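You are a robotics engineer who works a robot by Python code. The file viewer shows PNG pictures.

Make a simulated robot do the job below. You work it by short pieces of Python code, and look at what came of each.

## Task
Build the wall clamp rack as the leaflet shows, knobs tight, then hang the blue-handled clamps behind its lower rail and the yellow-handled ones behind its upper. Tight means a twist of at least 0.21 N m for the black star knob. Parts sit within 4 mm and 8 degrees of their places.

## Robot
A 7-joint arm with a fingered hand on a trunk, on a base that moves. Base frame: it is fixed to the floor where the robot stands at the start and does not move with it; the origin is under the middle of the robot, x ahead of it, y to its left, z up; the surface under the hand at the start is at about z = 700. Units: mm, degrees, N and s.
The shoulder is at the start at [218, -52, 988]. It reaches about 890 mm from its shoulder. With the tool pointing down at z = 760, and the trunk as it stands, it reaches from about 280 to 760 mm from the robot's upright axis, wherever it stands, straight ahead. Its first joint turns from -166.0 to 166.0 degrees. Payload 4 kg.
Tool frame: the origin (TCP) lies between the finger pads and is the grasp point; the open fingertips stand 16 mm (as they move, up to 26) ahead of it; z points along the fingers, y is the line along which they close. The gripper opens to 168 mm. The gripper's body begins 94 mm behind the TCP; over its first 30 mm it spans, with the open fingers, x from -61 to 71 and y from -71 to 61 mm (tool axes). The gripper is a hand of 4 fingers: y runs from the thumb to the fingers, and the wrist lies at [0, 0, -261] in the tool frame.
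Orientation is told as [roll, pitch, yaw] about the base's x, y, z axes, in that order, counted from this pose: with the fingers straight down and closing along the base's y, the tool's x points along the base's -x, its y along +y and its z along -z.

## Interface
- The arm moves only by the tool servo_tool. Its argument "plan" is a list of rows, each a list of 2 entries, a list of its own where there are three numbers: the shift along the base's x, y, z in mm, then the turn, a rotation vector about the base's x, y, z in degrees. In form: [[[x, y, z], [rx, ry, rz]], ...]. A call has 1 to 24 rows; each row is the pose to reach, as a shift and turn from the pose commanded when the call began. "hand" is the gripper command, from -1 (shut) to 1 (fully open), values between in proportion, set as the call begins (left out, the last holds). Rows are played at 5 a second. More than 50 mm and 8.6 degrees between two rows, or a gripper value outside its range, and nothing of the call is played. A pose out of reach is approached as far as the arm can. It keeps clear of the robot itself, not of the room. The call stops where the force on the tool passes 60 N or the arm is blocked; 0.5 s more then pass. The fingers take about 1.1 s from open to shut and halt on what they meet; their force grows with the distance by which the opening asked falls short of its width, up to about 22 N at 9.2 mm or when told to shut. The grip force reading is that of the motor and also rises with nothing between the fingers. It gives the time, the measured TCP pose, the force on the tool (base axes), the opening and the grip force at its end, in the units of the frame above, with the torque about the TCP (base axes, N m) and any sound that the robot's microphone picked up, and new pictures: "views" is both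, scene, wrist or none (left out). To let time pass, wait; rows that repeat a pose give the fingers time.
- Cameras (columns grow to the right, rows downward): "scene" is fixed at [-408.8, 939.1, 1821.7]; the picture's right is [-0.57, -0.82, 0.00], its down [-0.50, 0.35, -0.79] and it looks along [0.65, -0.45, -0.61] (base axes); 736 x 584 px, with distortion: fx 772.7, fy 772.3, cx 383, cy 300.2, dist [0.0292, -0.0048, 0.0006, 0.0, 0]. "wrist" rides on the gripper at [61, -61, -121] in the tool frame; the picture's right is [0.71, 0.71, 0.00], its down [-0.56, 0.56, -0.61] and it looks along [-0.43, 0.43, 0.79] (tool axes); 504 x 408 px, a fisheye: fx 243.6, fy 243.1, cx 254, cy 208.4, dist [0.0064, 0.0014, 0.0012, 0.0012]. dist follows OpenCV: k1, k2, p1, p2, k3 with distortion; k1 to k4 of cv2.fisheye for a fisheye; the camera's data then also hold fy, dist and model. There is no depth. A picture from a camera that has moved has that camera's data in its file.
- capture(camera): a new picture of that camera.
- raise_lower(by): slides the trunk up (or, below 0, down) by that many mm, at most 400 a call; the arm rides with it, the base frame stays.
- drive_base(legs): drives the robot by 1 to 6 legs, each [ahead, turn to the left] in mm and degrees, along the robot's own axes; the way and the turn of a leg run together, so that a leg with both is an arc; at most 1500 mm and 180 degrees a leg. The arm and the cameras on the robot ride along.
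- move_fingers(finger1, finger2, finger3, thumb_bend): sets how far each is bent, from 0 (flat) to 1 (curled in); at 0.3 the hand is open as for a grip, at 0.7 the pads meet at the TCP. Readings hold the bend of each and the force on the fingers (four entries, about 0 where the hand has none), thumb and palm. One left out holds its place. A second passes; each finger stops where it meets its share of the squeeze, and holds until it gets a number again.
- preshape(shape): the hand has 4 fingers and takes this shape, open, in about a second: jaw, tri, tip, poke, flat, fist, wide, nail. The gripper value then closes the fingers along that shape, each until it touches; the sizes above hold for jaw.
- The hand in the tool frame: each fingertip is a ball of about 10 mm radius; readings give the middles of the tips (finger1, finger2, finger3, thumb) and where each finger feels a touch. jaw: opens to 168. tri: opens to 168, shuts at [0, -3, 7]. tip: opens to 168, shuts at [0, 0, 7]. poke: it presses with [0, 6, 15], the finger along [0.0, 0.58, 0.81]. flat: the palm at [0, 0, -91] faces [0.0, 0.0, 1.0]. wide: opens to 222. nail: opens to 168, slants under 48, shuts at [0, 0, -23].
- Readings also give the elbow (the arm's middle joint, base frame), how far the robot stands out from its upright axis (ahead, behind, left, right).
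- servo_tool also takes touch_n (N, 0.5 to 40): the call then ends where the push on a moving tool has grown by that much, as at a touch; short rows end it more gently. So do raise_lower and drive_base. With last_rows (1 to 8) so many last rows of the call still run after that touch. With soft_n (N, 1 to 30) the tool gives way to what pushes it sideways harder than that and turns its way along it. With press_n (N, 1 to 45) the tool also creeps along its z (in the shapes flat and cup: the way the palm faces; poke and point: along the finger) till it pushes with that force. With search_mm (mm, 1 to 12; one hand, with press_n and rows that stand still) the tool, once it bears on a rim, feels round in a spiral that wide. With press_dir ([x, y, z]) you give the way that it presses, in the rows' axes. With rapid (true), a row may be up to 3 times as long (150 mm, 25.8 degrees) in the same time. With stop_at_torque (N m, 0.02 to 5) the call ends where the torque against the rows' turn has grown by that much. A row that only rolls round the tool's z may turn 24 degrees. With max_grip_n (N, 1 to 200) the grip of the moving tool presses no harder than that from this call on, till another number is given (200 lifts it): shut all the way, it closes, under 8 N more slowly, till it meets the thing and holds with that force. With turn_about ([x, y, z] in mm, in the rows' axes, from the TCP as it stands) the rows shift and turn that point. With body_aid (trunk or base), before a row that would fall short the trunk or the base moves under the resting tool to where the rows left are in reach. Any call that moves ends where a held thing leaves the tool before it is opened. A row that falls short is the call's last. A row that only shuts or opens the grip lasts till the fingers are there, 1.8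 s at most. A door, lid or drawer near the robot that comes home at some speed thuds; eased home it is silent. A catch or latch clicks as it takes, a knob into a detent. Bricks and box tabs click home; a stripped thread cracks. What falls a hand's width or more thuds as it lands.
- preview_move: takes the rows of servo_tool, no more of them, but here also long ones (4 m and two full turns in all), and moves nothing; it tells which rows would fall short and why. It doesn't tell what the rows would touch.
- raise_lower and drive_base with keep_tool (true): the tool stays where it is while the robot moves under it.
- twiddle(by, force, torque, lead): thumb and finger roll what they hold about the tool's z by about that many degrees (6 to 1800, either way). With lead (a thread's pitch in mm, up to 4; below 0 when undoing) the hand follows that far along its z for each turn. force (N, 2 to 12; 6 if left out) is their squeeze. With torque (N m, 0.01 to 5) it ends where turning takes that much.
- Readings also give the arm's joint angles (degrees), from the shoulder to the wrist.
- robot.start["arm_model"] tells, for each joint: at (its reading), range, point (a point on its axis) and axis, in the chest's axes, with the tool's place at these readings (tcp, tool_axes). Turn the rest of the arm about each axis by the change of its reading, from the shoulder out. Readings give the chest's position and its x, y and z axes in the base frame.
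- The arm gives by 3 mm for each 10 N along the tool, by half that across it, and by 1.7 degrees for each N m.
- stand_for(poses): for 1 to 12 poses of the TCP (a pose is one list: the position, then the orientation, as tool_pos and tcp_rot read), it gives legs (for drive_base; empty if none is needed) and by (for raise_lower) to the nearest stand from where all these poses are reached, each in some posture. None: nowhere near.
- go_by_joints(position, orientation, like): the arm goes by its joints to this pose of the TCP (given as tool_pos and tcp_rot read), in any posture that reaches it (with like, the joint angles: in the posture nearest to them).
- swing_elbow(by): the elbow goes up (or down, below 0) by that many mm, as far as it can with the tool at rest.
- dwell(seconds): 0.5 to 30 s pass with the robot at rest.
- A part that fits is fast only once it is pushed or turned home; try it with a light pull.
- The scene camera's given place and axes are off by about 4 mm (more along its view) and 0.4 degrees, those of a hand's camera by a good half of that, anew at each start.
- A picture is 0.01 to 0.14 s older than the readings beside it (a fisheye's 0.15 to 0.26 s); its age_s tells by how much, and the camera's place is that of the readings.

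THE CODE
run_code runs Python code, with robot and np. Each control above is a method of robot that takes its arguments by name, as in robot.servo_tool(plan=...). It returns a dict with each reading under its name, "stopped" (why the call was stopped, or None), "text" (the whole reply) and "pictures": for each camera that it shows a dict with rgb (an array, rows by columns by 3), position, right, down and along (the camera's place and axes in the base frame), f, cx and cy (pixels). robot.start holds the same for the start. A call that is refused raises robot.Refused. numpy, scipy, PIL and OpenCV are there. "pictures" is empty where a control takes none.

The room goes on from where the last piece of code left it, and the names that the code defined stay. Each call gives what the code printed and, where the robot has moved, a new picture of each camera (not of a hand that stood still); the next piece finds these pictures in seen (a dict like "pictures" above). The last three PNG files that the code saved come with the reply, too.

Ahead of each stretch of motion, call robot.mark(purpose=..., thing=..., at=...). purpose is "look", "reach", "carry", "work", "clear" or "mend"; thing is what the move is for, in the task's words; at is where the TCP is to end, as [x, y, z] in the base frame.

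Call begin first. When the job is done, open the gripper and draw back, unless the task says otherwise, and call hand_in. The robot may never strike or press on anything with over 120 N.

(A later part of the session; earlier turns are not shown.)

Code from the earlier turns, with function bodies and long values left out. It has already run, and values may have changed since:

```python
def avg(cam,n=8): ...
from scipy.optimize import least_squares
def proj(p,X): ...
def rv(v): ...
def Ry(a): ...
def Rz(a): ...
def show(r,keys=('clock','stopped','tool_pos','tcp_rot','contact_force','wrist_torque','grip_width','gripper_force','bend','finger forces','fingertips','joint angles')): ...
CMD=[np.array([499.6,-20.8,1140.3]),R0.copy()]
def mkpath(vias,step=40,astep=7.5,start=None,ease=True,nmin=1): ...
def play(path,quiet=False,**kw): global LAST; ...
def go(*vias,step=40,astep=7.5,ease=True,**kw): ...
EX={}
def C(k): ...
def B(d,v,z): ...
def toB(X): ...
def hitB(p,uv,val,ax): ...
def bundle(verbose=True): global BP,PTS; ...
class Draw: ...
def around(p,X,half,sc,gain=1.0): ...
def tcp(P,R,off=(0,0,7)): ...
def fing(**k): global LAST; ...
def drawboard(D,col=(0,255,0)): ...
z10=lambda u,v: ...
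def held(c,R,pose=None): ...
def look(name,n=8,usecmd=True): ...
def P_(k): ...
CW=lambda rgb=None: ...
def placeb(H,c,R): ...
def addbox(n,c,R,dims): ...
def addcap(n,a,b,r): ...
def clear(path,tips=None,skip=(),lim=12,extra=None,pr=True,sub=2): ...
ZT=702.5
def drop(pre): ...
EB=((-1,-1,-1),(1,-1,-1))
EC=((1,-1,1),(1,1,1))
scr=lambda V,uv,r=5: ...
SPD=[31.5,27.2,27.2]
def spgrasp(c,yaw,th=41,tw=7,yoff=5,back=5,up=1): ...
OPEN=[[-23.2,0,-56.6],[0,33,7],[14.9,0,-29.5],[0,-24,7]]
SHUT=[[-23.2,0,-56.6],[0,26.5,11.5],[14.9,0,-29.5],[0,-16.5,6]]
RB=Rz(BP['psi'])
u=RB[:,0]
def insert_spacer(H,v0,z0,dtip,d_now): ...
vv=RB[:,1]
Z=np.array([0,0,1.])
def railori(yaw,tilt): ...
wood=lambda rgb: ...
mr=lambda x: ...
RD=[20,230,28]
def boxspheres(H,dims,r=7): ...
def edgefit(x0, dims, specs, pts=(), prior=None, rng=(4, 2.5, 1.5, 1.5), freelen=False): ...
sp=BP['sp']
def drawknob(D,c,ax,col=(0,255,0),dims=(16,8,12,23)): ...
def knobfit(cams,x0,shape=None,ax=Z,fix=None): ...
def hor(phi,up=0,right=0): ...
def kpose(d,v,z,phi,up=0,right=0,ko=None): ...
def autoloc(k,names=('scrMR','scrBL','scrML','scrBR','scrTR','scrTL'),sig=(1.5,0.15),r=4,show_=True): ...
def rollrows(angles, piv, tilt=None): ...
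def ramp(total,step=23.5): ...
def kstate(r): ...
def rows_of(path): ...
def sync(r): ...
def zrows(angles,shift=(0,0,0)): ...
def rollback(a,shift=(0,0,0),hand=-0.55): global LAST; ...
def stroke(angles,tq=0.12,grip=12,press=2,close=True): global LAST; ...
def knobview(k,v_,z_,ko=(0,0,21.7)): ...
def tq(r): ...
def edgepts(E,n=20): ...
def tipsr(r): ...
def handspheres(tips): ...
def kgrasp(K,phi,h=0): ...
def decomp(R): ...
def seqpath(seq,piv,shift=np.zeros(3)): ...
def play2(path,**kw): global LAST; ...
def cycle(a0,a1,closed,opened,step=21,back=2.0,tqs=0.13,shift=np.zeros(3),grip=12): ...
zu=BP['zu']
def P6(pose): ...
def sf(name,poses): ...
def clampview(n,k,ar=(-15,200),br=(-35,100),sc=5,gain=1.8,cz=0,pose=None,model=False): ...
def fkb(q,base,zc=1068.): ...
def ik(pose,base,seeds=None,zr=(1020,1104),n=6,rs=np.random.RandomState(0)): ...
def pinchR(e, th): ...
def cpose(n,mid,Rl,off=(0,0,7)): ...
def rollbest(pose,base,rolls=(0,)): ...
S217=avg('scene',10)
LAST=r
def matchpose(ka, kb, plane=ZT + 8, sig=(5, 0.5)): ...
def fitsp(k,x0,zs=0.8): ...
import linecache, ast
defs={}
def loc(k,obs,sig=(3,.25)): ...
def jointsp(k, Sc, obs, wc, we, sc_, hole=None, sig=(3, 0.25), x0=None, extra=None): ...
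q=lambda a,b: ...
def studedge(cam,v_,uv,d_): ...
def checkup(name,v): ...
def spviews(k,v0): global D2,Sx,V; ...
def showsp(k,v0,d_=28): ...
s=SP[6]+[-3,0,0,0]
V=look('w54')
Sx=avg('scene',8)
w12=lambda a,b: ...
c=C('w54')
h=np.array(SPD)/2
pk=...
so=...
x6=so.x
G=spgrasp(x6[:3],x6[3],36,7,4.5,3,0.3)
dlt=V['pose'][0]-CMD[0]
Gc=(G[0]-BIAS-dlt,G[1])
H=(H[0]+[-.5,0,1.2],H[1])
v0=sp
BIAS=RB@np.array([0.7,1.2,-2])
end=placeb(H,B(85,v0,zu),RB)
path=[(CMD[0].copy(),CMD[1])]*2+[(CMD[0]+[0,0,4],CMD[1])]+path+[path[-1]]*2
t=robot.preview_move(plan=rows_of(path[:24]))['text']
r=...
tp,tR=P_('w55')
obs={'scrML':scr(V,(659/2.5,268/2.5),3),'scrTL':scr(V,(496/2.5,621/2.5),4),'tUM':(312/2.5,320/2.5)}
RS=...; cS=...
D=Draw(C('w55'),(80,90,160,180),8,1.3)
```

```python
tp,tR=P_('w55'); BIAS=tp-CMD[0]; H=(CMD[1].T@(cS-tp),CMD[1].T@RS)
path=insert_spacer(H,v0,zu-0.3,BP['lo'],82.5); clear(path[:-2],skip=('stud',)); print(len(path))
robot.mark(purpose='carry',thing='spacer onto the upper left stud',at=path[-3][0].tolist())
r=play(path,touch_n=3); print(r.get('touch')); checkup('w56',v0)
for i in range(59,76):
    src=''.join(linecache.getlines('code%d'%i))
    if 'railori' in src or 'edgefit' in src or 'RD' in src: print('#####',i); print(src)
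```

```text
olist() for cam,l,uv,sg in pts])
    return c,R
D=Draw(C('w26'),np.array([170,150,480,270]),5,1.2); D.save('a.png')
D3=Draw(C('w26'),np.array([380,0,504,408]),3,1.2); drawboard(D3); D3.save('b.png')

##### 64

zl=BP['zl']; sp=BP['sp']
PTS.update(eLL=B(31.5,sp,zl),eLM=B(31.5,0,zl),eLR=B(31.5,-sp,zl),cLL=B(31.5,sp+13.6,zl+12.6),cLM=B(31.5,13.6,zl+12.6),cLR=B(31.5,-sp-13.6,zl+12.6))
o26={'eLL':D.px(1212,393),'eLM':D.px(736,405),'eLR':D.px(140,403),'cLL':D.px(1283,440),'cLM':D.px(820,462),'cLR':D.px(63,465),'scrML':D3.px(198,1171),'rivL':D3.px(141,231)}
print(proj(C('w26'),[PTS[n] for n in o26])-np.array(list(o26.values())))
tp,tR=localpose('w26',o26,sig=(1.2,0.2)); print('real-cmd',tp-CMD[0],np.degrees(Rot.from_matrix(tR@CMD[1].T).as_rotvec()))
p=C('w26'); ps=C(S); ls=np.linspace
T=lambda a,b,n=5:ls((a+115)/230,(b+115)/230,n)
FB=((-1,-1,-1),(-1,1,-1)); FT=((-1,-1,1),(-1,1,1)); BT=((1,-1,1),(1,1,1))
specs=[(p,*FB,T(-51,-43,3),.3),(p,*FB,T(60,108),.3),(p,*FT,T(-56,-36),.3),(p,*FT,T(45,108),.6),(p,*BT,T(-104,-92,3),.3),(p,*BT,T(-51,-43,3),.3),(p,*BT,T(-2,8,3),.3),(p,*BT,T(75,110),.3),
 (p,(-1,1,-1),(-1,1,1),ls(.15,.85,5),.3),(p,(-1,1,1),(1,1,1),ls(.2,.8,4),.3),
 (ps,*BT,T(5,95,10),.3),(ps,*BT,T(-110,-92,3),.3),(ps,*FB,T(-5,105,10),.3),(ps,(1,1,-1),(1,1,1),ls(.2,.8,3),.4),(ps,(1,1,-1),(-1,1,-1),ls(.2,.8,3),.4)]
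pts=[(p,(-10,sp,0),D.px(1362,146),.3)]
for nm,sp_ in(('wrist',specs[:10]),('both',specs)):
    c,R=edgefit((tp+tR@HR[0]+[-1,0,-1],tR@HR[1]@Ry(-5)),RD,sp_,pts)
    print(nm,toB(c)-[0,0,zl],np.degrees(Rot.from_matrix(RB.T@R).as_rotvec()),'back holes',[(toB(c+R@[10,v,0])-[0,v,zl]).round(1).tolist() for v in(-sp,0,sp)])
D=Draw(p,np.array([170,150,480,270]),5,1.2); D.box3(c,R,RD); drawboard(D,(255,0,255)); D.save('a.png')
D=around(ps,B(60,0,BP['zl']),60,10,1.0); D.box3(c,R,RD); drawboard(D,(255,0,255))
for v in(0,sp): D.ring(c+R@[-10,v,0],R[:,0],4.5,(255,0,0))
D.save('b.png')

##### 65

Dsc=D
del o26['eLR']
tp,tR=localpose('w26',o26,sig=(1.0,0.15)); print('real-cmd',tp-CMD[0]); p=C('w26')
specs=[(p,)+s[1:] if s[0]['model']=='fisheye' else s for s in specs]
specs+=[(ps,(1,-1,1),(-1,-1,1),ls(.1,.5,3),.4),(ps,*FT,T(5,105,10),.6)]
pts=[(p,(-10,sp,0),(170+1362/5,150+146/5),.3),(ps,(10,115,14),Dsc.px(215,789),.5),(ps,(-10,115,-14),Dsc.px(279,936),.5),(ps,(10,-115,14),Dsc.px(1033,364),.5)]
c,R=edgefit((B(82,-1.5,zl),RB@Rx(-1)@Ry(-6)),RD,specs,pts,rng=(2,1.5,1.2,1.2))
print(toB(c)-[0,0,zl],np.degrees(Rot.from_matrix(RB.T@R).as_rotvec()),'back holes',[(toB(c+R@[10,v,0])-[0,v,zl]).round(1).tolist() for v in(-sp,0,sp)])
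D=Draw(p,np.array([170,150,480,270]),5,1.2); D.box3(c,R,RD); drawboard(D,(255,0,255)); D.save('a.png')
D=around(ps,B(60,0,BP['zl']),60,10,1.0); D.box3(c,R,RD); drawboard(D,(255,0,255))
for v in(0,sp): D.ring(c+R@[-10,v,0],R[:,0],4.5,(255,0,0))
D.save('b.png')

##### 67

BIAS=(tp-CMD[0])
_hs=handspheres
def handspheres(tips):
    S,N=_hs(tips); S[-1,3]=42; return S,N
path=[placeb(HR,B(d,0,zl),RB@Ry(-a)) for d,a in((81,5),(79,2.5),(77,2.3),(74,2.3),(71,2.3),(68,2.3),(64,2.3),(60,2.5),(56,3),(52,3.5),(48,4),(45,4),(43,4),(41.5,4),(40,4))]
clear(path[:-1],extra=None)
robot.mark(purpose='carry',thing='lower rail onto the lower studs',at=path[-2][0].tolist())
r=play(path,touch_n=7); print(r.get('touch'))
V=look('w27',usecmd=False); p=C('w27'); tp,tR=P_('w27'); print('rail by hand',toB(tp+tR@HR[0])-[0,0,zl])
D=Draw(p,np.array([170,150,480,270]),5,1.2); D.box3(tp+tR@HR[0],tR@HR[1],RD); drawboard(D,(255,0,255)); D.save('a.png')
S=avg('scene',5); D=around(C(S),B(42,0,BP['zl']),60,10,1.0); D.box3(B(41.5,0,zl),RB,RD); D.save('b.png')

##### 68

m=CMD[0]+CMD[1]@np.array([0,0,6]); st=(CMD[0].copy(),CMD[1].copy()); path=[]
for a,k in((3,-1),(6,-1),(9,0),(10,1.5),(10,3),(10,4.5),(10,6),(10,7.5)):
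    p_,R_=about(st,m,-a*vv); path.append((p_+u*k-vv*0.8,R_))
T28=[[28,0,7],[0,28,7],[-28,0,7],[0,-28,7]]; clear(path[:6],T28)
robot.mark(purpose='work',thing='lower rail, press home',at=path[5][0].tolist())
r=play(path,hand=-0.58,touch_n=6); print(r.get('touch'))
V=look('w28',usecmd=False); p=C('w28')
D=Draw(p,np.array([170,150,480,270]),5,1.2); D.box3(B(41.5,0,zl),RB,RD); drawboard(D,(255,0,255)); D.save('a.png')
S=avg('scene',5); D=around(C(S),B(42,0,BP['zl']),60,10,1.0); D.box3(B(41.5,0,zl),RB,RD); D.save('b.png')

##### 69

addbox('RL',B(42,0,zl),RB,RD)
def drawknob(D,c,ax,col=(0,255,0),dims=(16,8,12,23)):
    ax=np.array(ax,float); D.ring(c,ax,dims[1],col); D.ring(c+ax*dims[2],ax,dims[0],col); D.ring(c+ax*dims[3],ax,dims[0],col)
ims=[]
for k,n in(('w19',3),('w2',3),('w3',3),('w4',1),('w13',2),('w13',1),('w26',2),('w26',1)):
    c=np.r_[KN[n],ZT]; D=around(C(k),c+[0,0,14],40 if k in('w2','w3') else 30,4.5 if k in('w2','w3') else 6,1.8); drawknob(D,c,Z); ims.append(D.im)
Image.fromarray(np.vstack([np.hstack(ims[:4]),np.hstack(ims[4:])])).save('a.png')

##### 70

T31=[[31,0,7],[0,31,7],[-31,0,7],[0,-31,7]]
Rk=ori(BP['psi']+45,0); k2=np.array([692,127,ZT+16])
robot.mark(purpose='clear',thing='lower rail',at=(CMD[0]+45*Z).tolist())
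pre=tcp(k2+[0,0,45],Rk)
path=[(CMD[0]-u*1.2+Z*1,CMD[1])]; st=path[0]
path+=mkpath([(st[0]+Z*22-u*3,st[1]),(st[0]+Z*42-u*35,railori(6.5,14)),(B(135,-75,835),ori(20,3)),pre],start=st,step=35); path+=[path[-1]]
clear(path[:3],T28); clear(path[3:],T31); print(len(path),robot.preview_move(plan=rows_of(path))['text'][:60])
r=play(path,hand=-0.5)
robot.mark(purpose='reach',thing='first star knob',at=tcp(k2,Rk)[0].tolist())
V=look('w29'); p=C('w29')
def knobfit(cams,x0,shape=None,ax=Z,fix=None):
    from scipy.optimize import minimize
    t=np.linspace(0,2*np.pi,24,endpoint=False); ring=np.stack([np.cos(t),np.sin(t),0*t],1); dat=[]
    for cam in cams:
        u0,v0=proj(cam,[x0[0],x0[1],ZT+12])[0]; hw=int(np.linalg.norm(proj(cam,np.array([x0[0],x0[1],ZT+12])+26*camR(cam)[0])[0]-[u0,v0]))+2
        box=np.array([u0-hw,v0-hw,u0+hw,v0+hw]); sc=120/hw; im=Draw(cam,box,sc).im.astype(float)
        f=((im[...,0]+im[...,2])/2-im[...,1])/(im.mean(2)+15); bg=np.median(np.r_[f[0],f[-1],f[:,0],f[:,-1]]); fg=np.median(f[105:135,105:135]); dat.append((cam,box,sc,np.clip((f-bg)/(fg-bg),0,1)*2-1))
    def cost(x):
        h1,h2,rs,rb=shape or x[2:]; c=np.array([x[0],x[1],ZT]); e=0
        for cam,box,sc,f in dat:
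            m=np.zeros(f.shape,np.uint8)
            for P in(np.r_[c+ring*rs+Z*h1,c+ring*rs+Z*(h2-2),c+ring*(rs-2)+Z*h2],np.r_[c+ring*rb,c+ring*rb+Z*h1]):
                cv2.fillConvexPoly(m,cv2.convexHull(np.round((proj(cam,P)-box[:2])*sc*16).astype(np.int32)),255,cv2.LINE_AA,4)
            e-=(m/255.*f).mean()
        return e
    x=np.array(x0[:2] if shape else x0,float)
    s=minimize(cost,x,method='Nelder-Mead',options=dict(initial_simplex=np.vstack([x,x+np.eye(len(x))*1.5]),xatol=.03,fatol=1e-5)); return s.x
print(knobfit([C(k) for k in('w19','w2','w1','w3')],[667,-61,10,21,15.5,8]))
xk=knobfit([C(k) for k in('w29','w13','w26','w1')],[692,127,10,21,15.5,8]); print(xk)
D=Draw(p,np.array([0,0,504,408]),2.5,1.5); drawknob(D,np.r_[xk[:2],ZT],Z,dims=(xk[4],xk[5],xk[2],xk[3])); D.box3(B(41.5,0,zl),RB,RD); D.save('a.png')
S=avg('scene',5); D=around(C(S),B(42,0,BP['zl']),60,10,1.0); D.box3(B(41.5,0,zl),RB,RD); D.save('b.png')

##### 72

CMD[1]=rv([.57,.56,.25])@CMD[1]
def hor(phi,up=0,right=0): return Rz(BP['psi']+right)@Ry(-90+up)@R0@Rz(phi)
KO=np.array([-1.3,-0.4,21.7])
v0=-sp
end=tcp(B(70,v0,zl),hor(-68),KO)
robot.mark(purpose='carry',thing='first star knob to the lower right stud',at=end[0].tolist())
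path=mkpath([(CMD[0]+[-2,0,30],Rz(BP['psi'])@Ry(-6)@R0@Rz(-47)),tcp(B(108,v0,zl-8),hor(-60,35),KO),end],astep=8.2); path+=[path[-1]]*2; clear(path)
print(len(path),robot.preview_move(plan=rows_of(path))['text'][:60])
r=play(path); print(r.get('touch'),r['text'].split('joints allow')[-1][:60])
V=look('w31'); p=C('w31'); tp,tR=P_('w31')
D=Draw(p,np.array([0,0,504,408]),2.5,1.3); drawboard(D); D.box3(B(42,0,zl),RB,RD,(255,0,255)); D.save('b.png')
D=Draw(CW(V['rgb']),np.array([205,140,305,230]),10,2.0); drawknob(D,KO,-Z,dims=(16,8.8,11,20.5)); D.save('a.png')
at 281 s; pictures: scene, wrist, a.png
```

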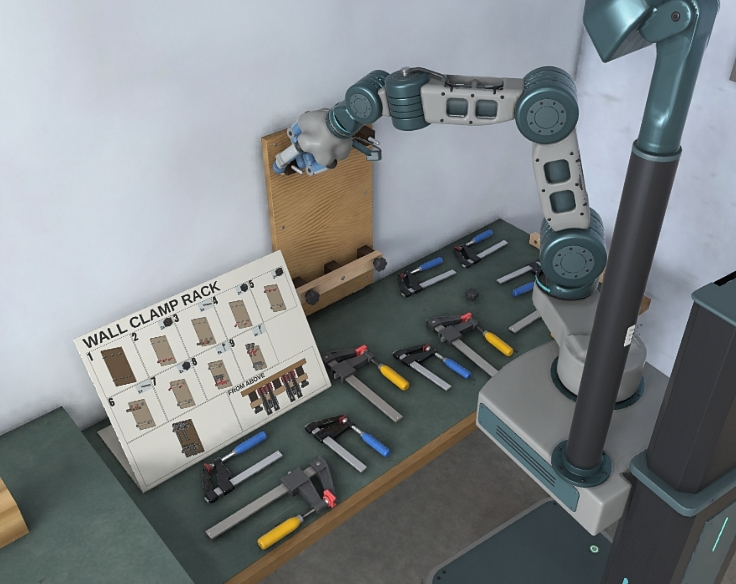

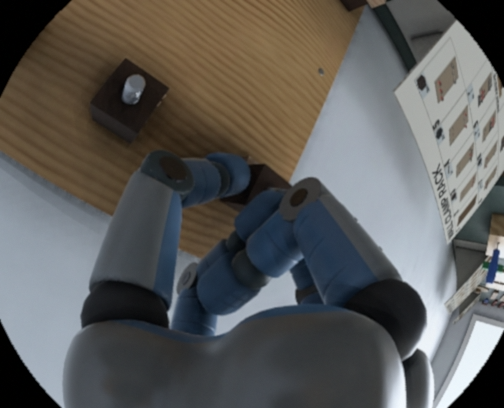

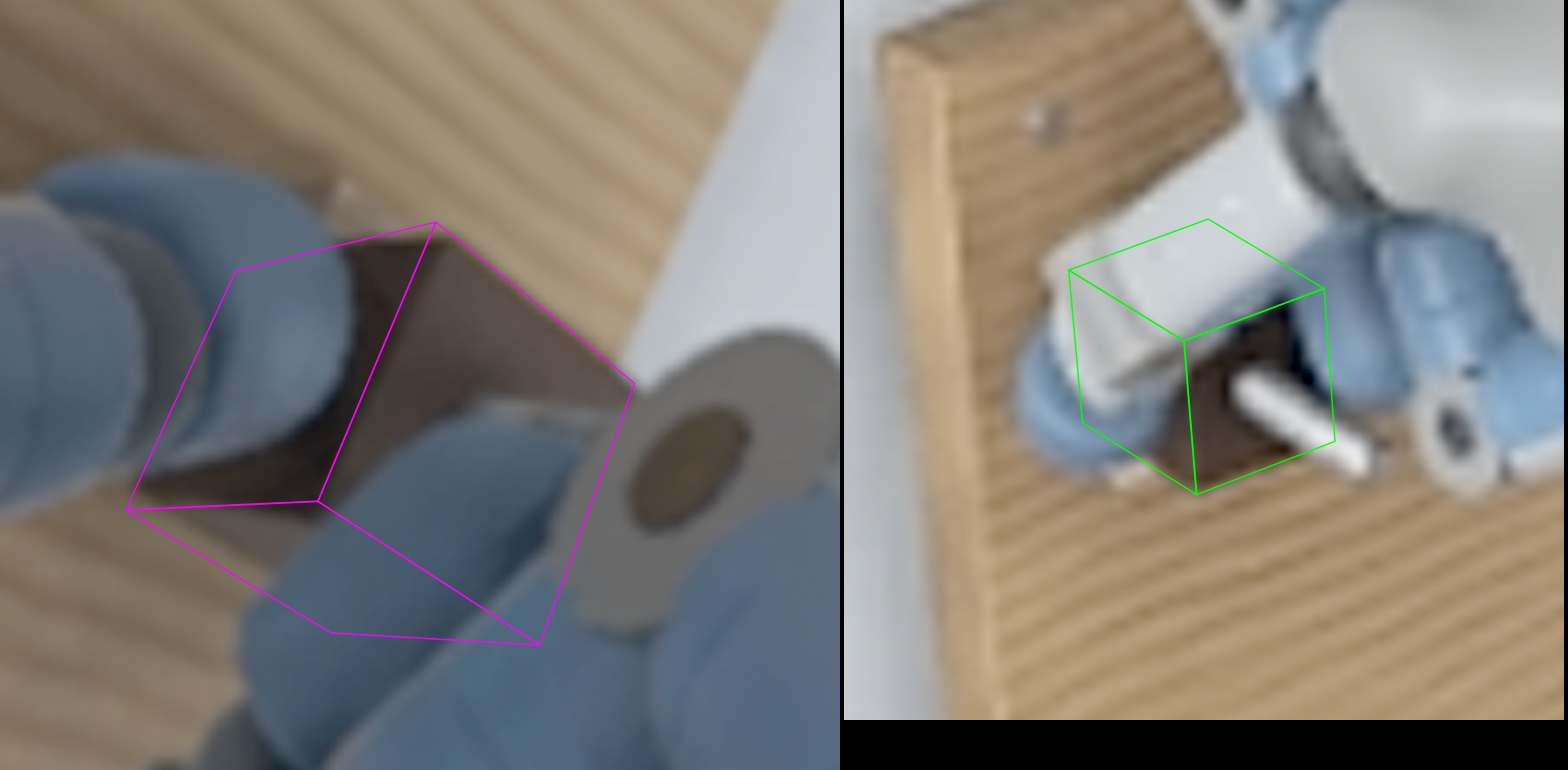

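```python
show(LAST)
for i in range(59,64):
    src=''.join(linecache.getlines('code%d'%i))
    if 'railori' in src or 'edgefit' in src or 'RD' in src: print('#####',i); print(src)
```

```text
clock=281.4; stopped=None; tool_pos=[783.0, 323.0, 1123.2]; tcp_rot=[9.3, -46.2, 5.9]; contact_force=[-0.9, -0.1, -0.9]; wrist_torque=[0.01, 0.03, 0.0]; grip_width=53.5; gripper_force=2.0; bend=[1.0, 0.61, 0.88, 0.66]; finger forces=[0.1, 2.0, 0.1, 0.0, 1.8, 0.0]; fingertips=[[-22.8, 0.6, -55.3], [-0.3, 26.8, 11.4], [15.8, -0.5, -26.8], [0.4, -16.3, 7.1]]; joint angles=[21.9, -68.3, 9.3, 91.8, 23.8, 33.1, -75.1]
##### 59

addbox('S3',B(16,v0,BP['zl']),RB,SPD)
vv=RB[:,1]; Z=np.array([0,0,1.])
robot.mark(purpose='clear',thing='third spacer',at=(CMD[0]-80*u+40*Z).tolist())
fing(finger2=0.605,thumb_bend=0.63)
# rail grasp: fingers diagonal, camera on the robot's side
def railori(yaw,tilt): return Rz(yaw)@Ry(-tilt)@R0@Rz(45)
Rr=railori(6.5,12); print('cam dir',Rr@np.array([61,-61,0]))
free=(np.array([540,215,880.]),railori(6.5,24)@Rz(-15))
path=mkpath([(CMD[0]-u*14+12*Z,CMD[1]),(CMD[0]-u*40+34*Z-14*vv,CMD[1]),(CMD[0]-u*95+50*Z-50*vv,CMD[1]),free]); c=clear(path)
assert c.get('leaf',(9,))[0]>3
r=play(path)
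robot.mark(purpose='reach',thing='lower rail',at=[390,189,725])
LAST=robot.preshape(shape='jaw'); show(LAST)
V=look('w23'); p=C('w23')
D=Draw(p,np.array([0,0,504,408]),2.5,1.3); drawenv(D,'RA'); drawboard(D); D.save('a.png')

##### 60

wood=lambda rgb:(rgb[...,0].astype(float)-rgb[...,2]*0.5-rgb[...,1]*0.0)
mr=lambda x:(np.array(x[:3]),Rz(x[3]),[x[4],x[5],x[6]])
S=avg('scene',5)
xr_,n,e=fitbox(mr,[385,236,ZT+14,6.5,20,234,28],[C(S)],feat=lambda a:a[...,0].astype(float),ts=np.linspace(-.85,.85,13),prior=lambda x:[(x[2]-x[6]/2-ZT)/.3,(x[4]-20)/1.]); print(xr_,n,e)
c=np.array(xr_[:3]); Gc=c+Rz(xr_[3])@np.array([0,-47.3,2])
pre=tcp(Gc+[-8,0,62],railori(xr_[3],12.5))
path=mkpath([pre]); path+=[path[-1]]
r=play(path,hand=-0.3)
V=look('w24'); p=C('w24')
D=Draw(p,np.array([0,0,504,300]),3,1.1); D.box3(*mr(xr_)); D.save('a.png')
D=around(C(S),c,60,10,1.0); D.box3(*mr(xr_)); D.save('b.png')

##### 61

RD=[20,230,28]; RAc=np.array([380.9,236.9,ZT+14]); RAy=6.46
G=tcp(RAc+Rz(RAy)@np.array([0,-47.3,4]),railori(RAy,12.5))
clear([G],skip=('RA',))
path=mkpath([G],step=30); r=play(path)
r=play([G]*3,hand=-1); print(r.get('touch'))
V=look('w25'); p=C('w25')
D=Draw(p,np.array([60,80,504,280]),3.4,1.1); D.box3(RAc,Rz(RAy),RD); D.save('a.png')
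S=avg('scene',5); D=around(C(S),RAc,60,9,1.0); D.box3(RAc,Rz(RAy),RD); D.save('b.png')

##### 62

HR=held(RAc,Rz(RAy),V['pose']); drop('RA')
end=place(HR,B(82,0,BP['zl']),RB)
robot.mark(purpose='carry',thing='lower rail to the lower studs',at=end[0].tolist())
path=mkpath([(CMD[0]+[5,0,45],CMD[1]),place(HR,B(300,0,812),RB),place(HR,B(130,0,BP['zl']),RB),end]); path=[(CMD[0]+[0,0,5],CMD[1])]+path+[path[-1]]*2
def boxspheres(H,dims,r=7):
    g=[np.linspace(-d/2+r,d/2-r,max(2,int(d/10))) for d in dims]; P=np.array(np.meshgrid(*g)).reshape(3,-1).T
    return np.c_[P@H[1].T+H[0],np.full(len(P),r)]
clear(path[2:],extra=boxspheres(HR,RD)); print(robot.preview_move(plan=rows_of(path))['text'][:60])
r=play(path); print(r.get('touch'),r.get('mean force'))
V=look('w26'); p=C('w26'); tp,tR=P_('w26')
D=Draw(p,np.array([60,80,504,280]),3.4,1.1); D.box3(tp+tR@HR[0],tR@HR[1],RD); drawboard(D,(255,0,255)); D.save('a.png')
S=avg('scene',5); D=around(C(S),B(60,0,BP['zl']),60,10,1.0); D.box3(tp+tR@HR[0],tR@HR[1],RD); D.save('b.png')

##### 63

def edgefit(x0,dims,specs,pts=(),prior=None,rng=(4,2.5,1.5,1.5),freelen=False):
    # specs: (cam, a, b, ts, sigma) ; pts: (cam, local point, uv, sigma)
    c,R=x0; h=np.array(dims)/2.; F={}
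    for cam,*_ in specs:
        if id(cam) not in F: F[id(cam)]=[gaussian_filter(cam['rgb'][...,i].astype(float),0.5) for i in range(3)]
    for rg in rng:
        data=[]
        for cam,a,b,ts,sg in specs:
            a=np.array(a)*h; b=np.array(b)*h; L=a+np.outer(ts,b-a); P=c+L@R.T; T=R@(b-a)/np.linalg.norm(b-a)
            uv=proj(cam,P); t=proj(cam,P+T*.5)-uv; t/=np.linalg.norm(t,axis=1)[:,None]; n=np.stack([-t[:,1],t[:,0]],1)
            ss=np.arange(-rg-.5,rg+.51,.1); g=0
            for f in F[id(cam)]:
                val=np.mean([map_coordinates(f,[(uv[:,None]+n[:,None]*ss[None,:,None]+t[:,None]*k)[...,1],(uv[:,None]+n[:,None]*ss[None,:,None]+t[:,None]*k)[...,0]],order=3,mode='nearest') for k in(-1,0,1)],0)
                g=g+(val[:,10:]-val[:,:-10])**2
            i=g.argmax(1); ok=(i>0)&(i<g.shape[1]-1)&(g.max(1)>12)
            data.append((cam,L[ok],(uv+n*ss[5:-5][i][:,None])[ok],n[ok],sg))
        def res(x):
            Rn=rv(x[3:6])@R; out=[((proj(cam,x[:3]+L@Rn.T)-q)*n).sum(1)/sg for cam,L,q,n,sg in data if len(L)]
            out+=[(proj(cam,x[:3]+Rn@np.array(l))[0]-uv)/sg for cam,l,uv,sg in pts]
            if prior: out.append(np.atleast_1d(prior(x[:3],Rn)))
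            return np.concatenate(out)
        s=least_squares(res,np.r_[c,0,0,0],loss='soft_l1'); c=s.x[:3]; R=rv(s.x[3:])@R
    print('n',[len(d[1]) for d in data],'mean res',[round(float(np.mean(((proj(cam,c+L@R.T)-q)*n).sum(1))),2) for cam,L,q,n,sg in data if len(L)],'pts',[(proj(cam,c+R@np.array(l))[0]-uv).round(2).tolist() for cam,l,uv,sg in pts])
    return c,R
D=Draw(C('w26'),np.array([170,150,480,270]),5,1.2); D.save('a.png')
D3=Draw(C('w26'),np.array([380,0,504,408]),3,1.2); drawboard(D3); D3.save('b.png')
at 281 s; pictures: none, as the robot has not moved
```

```python
addbox('SU3',B(16,sp,zu),RB,SPD)
cs=C(S217); Draw(cs,(490,150,670,340),5,1.2).save('a.png')
print([toB(hitB(cs,uv,-18)) if False else None for uv in[(0,0)]], defs['hitB'][0][1])
RBc=np.array([651.4,-357.9,ZT+14]); RBy=-83.7
D=Draw(cs,(490,150,670,340),5,1.2); D.box3(RBc,Rz(RBy),RD); D.save('a.png')
D=Draw(C('w47'),(40,0,260,180),4,1.2); D.box3(RBc+[-1.5,-3,0],Rz(RBy),RD); D.save('b.png')
```

```text
[None] def hitB(p,uv,val,ax):
    o=toB(p['position']); r=toB(p['position']+ray(p,uv))-o; return o+r*(val-o[ax])/r[ax]
at 281 s; pictures: a.png, b.png
```

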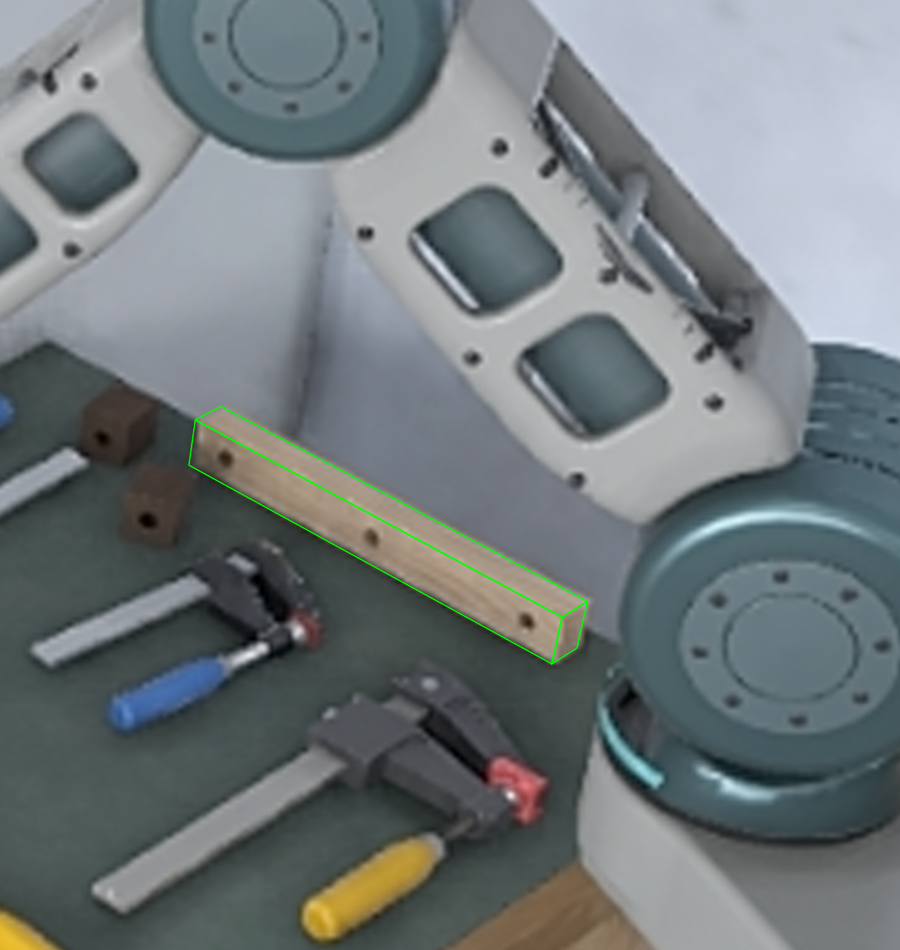

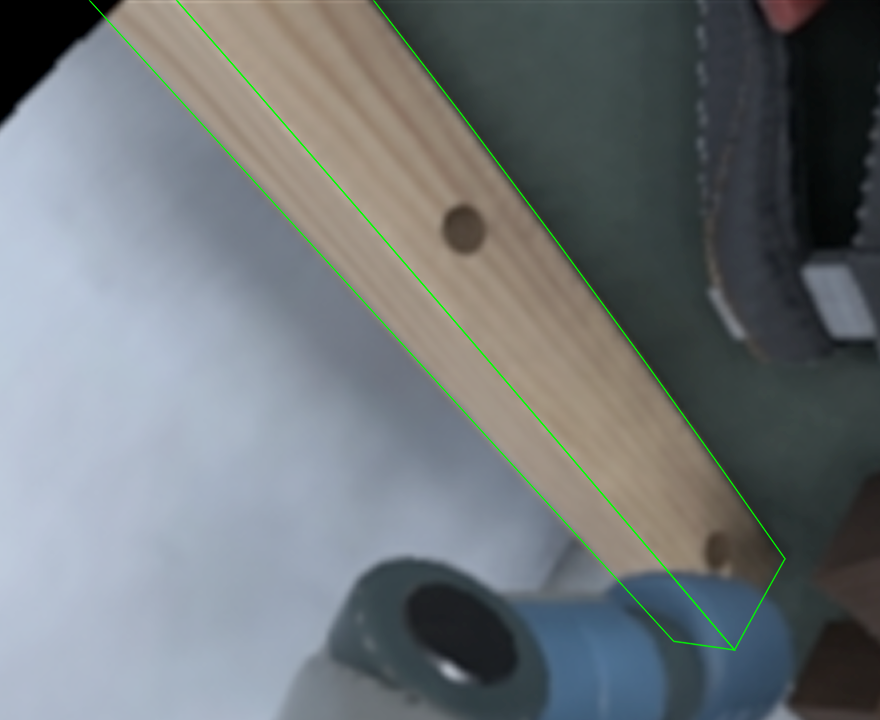

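```python
wv=hitB(cs,(551,232),-18,0); print(wv); addbox('sidewall',B(500,wv[1]-50,1200),RB,[2000,100,2400])
addbox('RB',RBc,Rz(RBy),RD); K4=np.array([460,-367,ZT]); addcap('K4',K4+Z*13,K4+Z*14,16)
BIAS=np.array([1.5,-1.0,0])
G=tcp(RBc+Rz(RBy)@np.array([0,-47.3,4]),railori(RBy,14)); clear([G],tipsr(39),skip=('RB',))
pre=(G[0]-G[1][:,2]*55-BIAS,G[1])
robot.mark(purpose='clear',thing='spacer on the upper left stud',at=(CMD[0]-75*u+[0,0,25]).tolist())
fing(finger2=0.59,thumb_bend=0.633)
path=mkpath([(CMD[0]-u*14+[0,0,12],CMD[1]),(CMD[0]-u*66-vv*6+[0,0,22],CMD[1]),(B(190,-130,1080),railori(-5,32)@Rz(-15)),(B(260,-490,880),railori(-70,17)),pre],step=46,astep=8.2); path+=[path[-1]]*2
n1=next(i for i,(p_,_) in enumerate(path) if toB(p_)[0]>100)+1; print(len(path),n1); clear(path[:n1],OPEN); clear(path[n1:],tipsr(39))
t=robot.preview_move(plan=rows_of(path[:24]))['text']; print(t[:100])
if t.startswith('every'):
    r=play(path[:n1],quiet=True)
    robot.mark(purpose='reach',thing='upper rail',at=G[0].tolist())
    r=play(path[n1:],hand=-0.3); V=look('w57'); EX['w57']=np.r_[BIAS,0,0,0]
    D=Draw(C('w57'),np.array([0,0,504,300]),3,1.1); D.box3(RBc,Rz(RBy),RD); drawknob(D,K4,Z,dims=(16,8.8,11,20.5)); D.save('a.png')
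```

```text
[ -18.   -858.32  544.63]
clear {'table': (1.8, 'f1t', 0)}
clock=282.7; stopped=None; contact_force=[-0.3, 0.3, 0.7]; grip_width=55.5; bend=[1.0, 0.57, 0.88, 0.63]; finger forces=[0.0, 0.1, 0.0, 0.1, 0.1, 0.0]; fingertips=[[-22.8, 0.6, -55.3], [-0.1, 36.2, 10.4], [15.8, -0.5, -26.8], [-0.3, -24.3, 6.4]]
23 3
clear {'SU3': (3.5, 'f4t', 0)}
clear {}
every row is in reach
fingertips at the last pose, as now bent (base frame): [[586.0, -351.0, 838.0]
clock=288.0; stopped=None; tool_pos=[603.1, -348.5, 779.0]; tcp_rot=[10.0, -9.9, -129.5]; contact_force=[-0.4, 0.3, -0.4]; wrist_torque=[-0.02, 0.02, -0.03]; grip_width=57.8; gripper_force=0.1; bend=[0.56, 0.56, 0.56, 0.56]; finger forces=[0.1, 0.1, 0.1, 0.0, 0.0, 0.0]; fingertips=[[37.9, -0.1, 6.4], [0.1, 39.3, 6.7], [-39.7, -0.7, 7.2], [0.3, -38.7, 6.2]]; joint angles=[62.5, -31.6, 42.5, 100.2, 12.7, 28.1, 0.9]
  err [ 1.86 -1.32 -1.66] [-0.04  0.03  0.06]
at 288 s; pictures: scene, wrist, a.png
```

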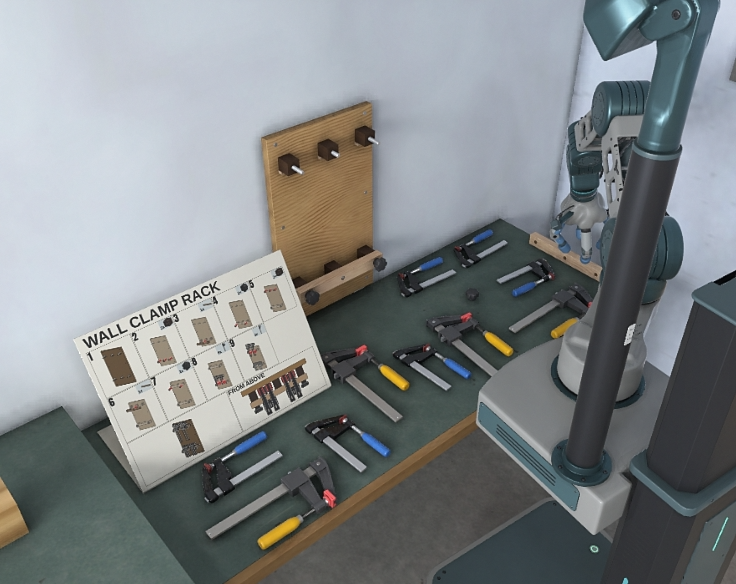

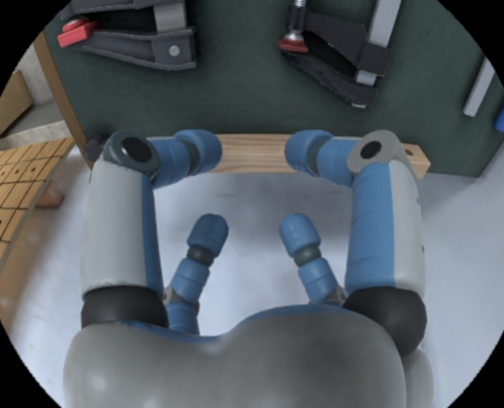

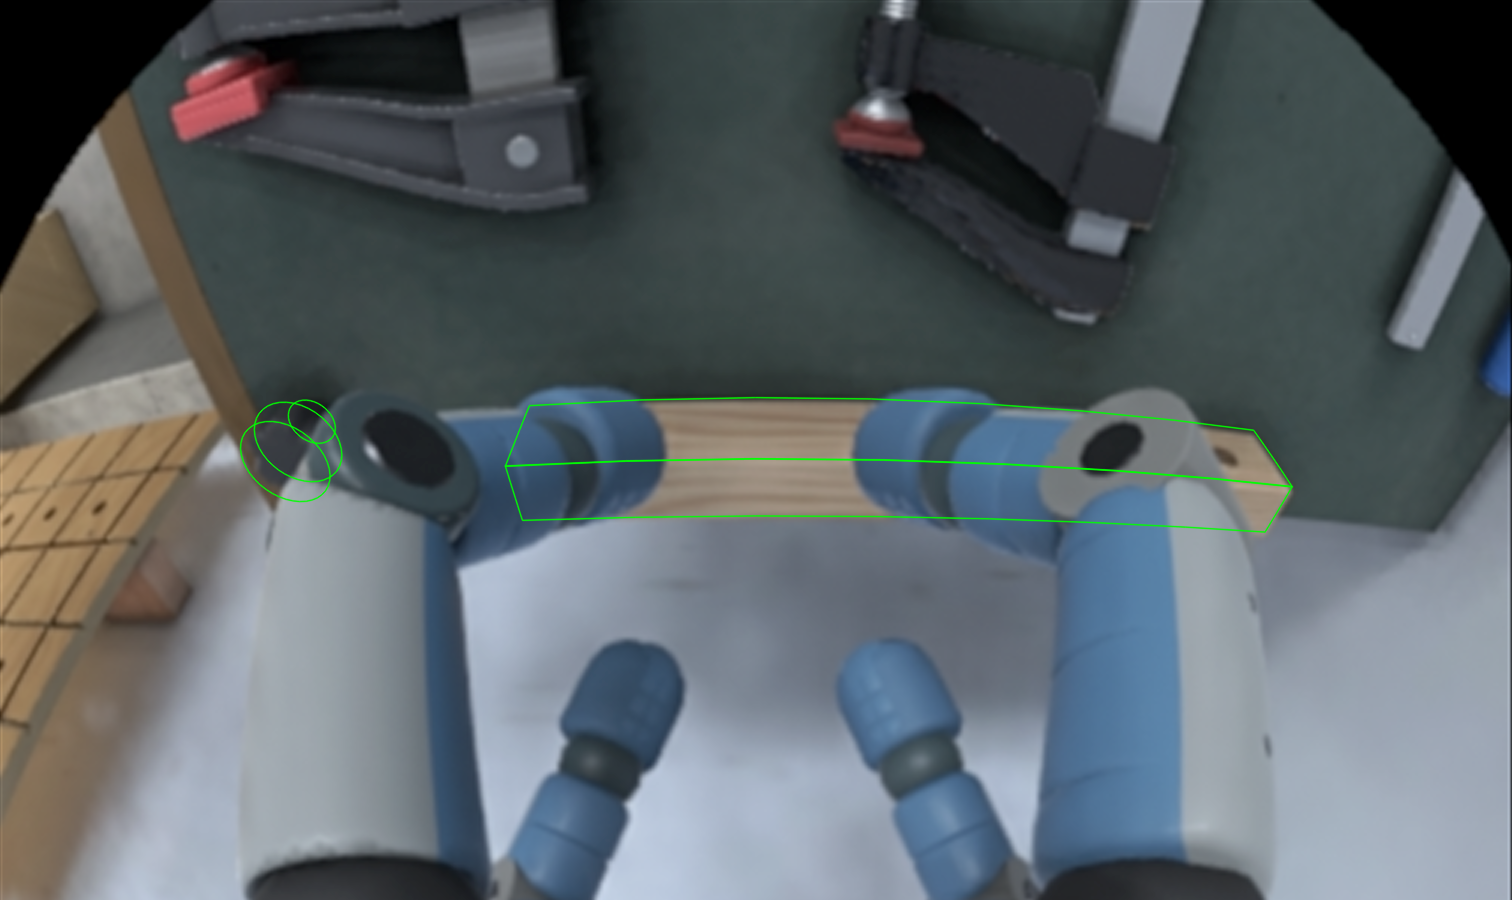

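```python
dlt=V['pose'][0]-CMD[0]; Gc=(G[0]-BIAS-dlt*0.7+[0,-.3,.8],G[1])
r=play(mkpath([Gc],step=28),quiet=True)
r=play([Gc]*4,hand=-1,max_grip_n=14); print(r.get('touch'))
V=look('w58'); HR=held(RBc,Rz(RBy),(G[0]+[0,0,.8],G[1]))
D=Draw(CW(V['rgb']),np.array([60,80,504,280]),3.4,1.1); D.box3(*HR,RD); D.save('a.png')
BIAS=RB@np.array([0.3,1.0,-1.2]); drop('RB')
HRe=(HR[0],HR[1]@Ry(-4))
end=placeb(HRe,B(83,0,zu),RB)
path=mkpath([(CMD[0]+[0,6,45],CMD[1]),placeb(HRe,B(235,-430,900),Rz(-62)),placeb(HRe,B(170,-150,1085),Rz(-12)),placeb(HRe,B(112,-15,zu),Rz(5)),end],step=45); path=[(CMD[0]+[0,0,5],CMD[1])]+path+[path[-1]]*2
clear(path[2:],extra=boxspheres(HRe,RD)); print(len(path),robot.preview_move(plan=rows_of(path[:24]))['text'][:300])
```

```text
clock=290.8; stopped=None; tool_pos=[602.4, -359.8, 727.3]; tcp_rot=[10.1, -9.9, -129.4]; contact_force=[-0.3, 0.3, -0.5]; wrist_torque=[0.0, 0.04, 0.03]; grip_width=30.3; gripper_force=14.1; bend=[0.64, 0.63, 0.63, 0.64]; finger forces=[11.2, 12.1, 13.9, 0.1, 14.6, 0.0]; fingertips=[[22.5, -0.3, 6.4], [-0.1, 25.9, 5.8], [-25.5, -0.5, 5.8], [0.0, -21.6, 6.1]]; joint angles=[61.9, -29.3, 51.8, 96.0, 11.9, 22.8, 0.5]
  err [ 0.76 -0.14 -0.95] [-0.1  -0.05  0.18]
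[[18.6, 4.7, 6.9], [5.3, 19.8, 5.7], [-21.0, -5.1, 5.7], [-5.9, -16.9, 7.1]]
clear {}
21 every row is in reach
fingertips at the last pose, as now bent (base frame): [[725.0, 192.0, 1120.0], [758.0, 198.0, 1126.0], [762.0, 162.0, 1126.0], [730.0, 161.0, 1120.0]]
at 291 s; pictures: scene, wrist, a.png
```

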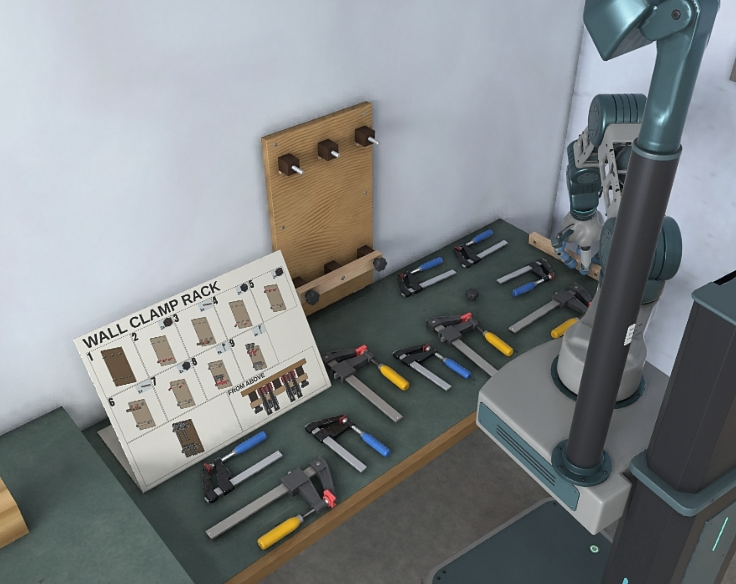

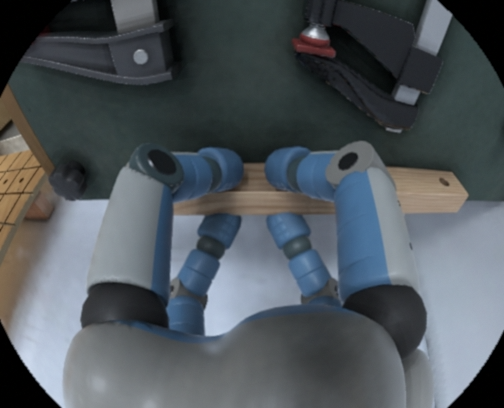

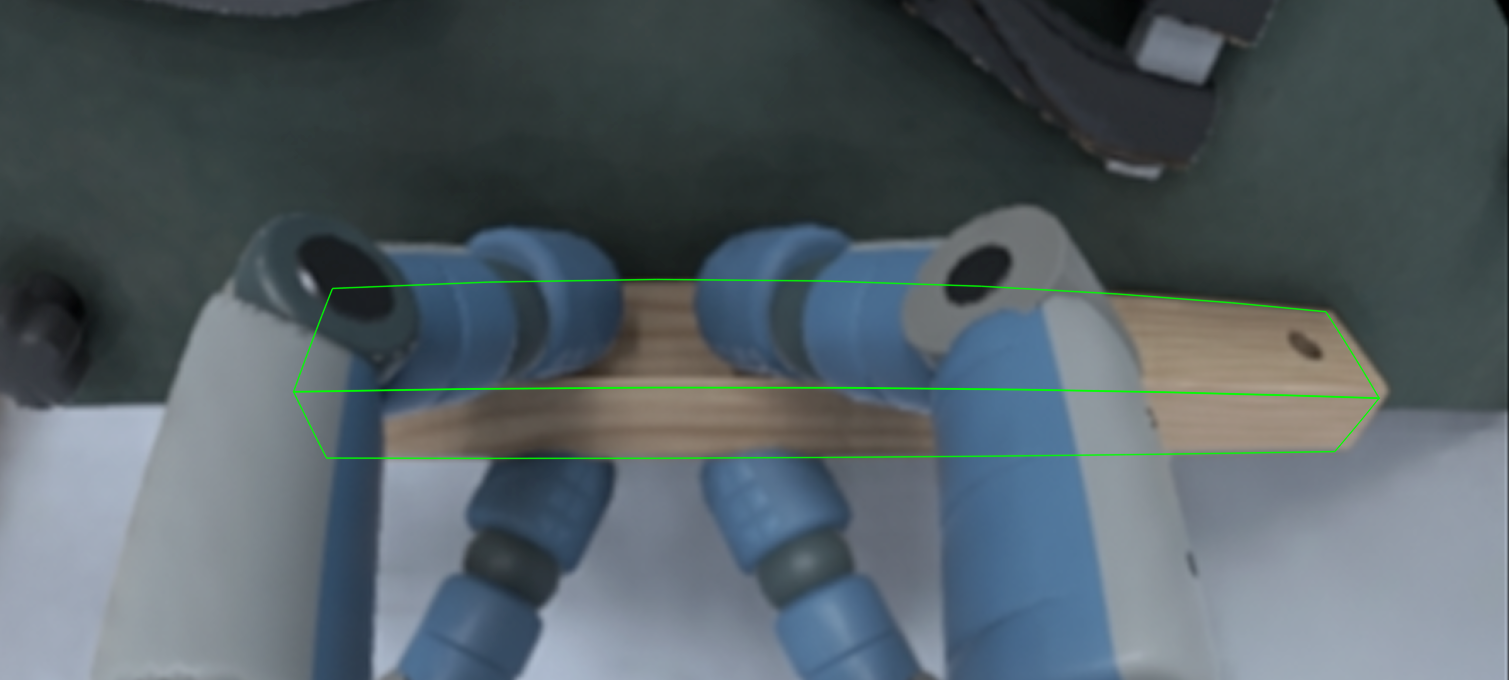

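```python
robot.mark(purpose='carry',thing='upper rail to the upper studs',at=end[0].tolist())
r=play(path); print(r.get('touch'),r.get('mean force'))
V=look('w59'); EX['w59']=np.r_[BIAS,0,0,0]; p=C('w59'); tp,tR=P_('w59')
D=Draw(p,np.array([0,0,504,408]),3,1.1); D.box3(tp+tR@HRe[0],tR@HRe[1],RD); drawboard(D,(255,0,255)); D.save('a.png')
Sx=avg('scene',8); Dsc=around(C(Sx),B(60,0,zu),70,10,1.0); Dsc.box3(tp+tR@HRe[0],tR@HRe[1],RD); Dsc.save('b.png')
```

```text
clock=295.5; stopped=None; tool_pos=[742.1, 177.2, 1129.7]; tcp_rot=[7.0, -7.3, -38.9]; contact_force=[0.6, 0.1, -0.8]; wrist_torque=[-0.05, 0.0, 0.0]; grip_width=29.5; gripper_force=13.8; bend=[0.64, 0.63, 0.63, 0.64]; finger forces=[12.2, 13.2, 14.5, 0.1, 15.5, 0.0]; fingertips=[[22.4, -0.7, 5.9], [-0.1, 25.9, 5.8], [-25.5, -0.5, 5.8], [0.0, -21.6, 6.1]]; joint angles=[-7.6, -11.1, 12.7, 70.2, 40.4, 86.4, -73.5]
  err [ 0.33 -0.77  0.76] [-0.24 -0.13  0.01]
[[17.2, 4.7, 6.1], [4.4, 20.2, 4.7], [-21.0, -3.9, 4.6], [-5.1, -17.7, 6.6]] [0.32, -0.5, -0.43]
at 295 s; pictures: scene, wrist, a.png, b.png
```

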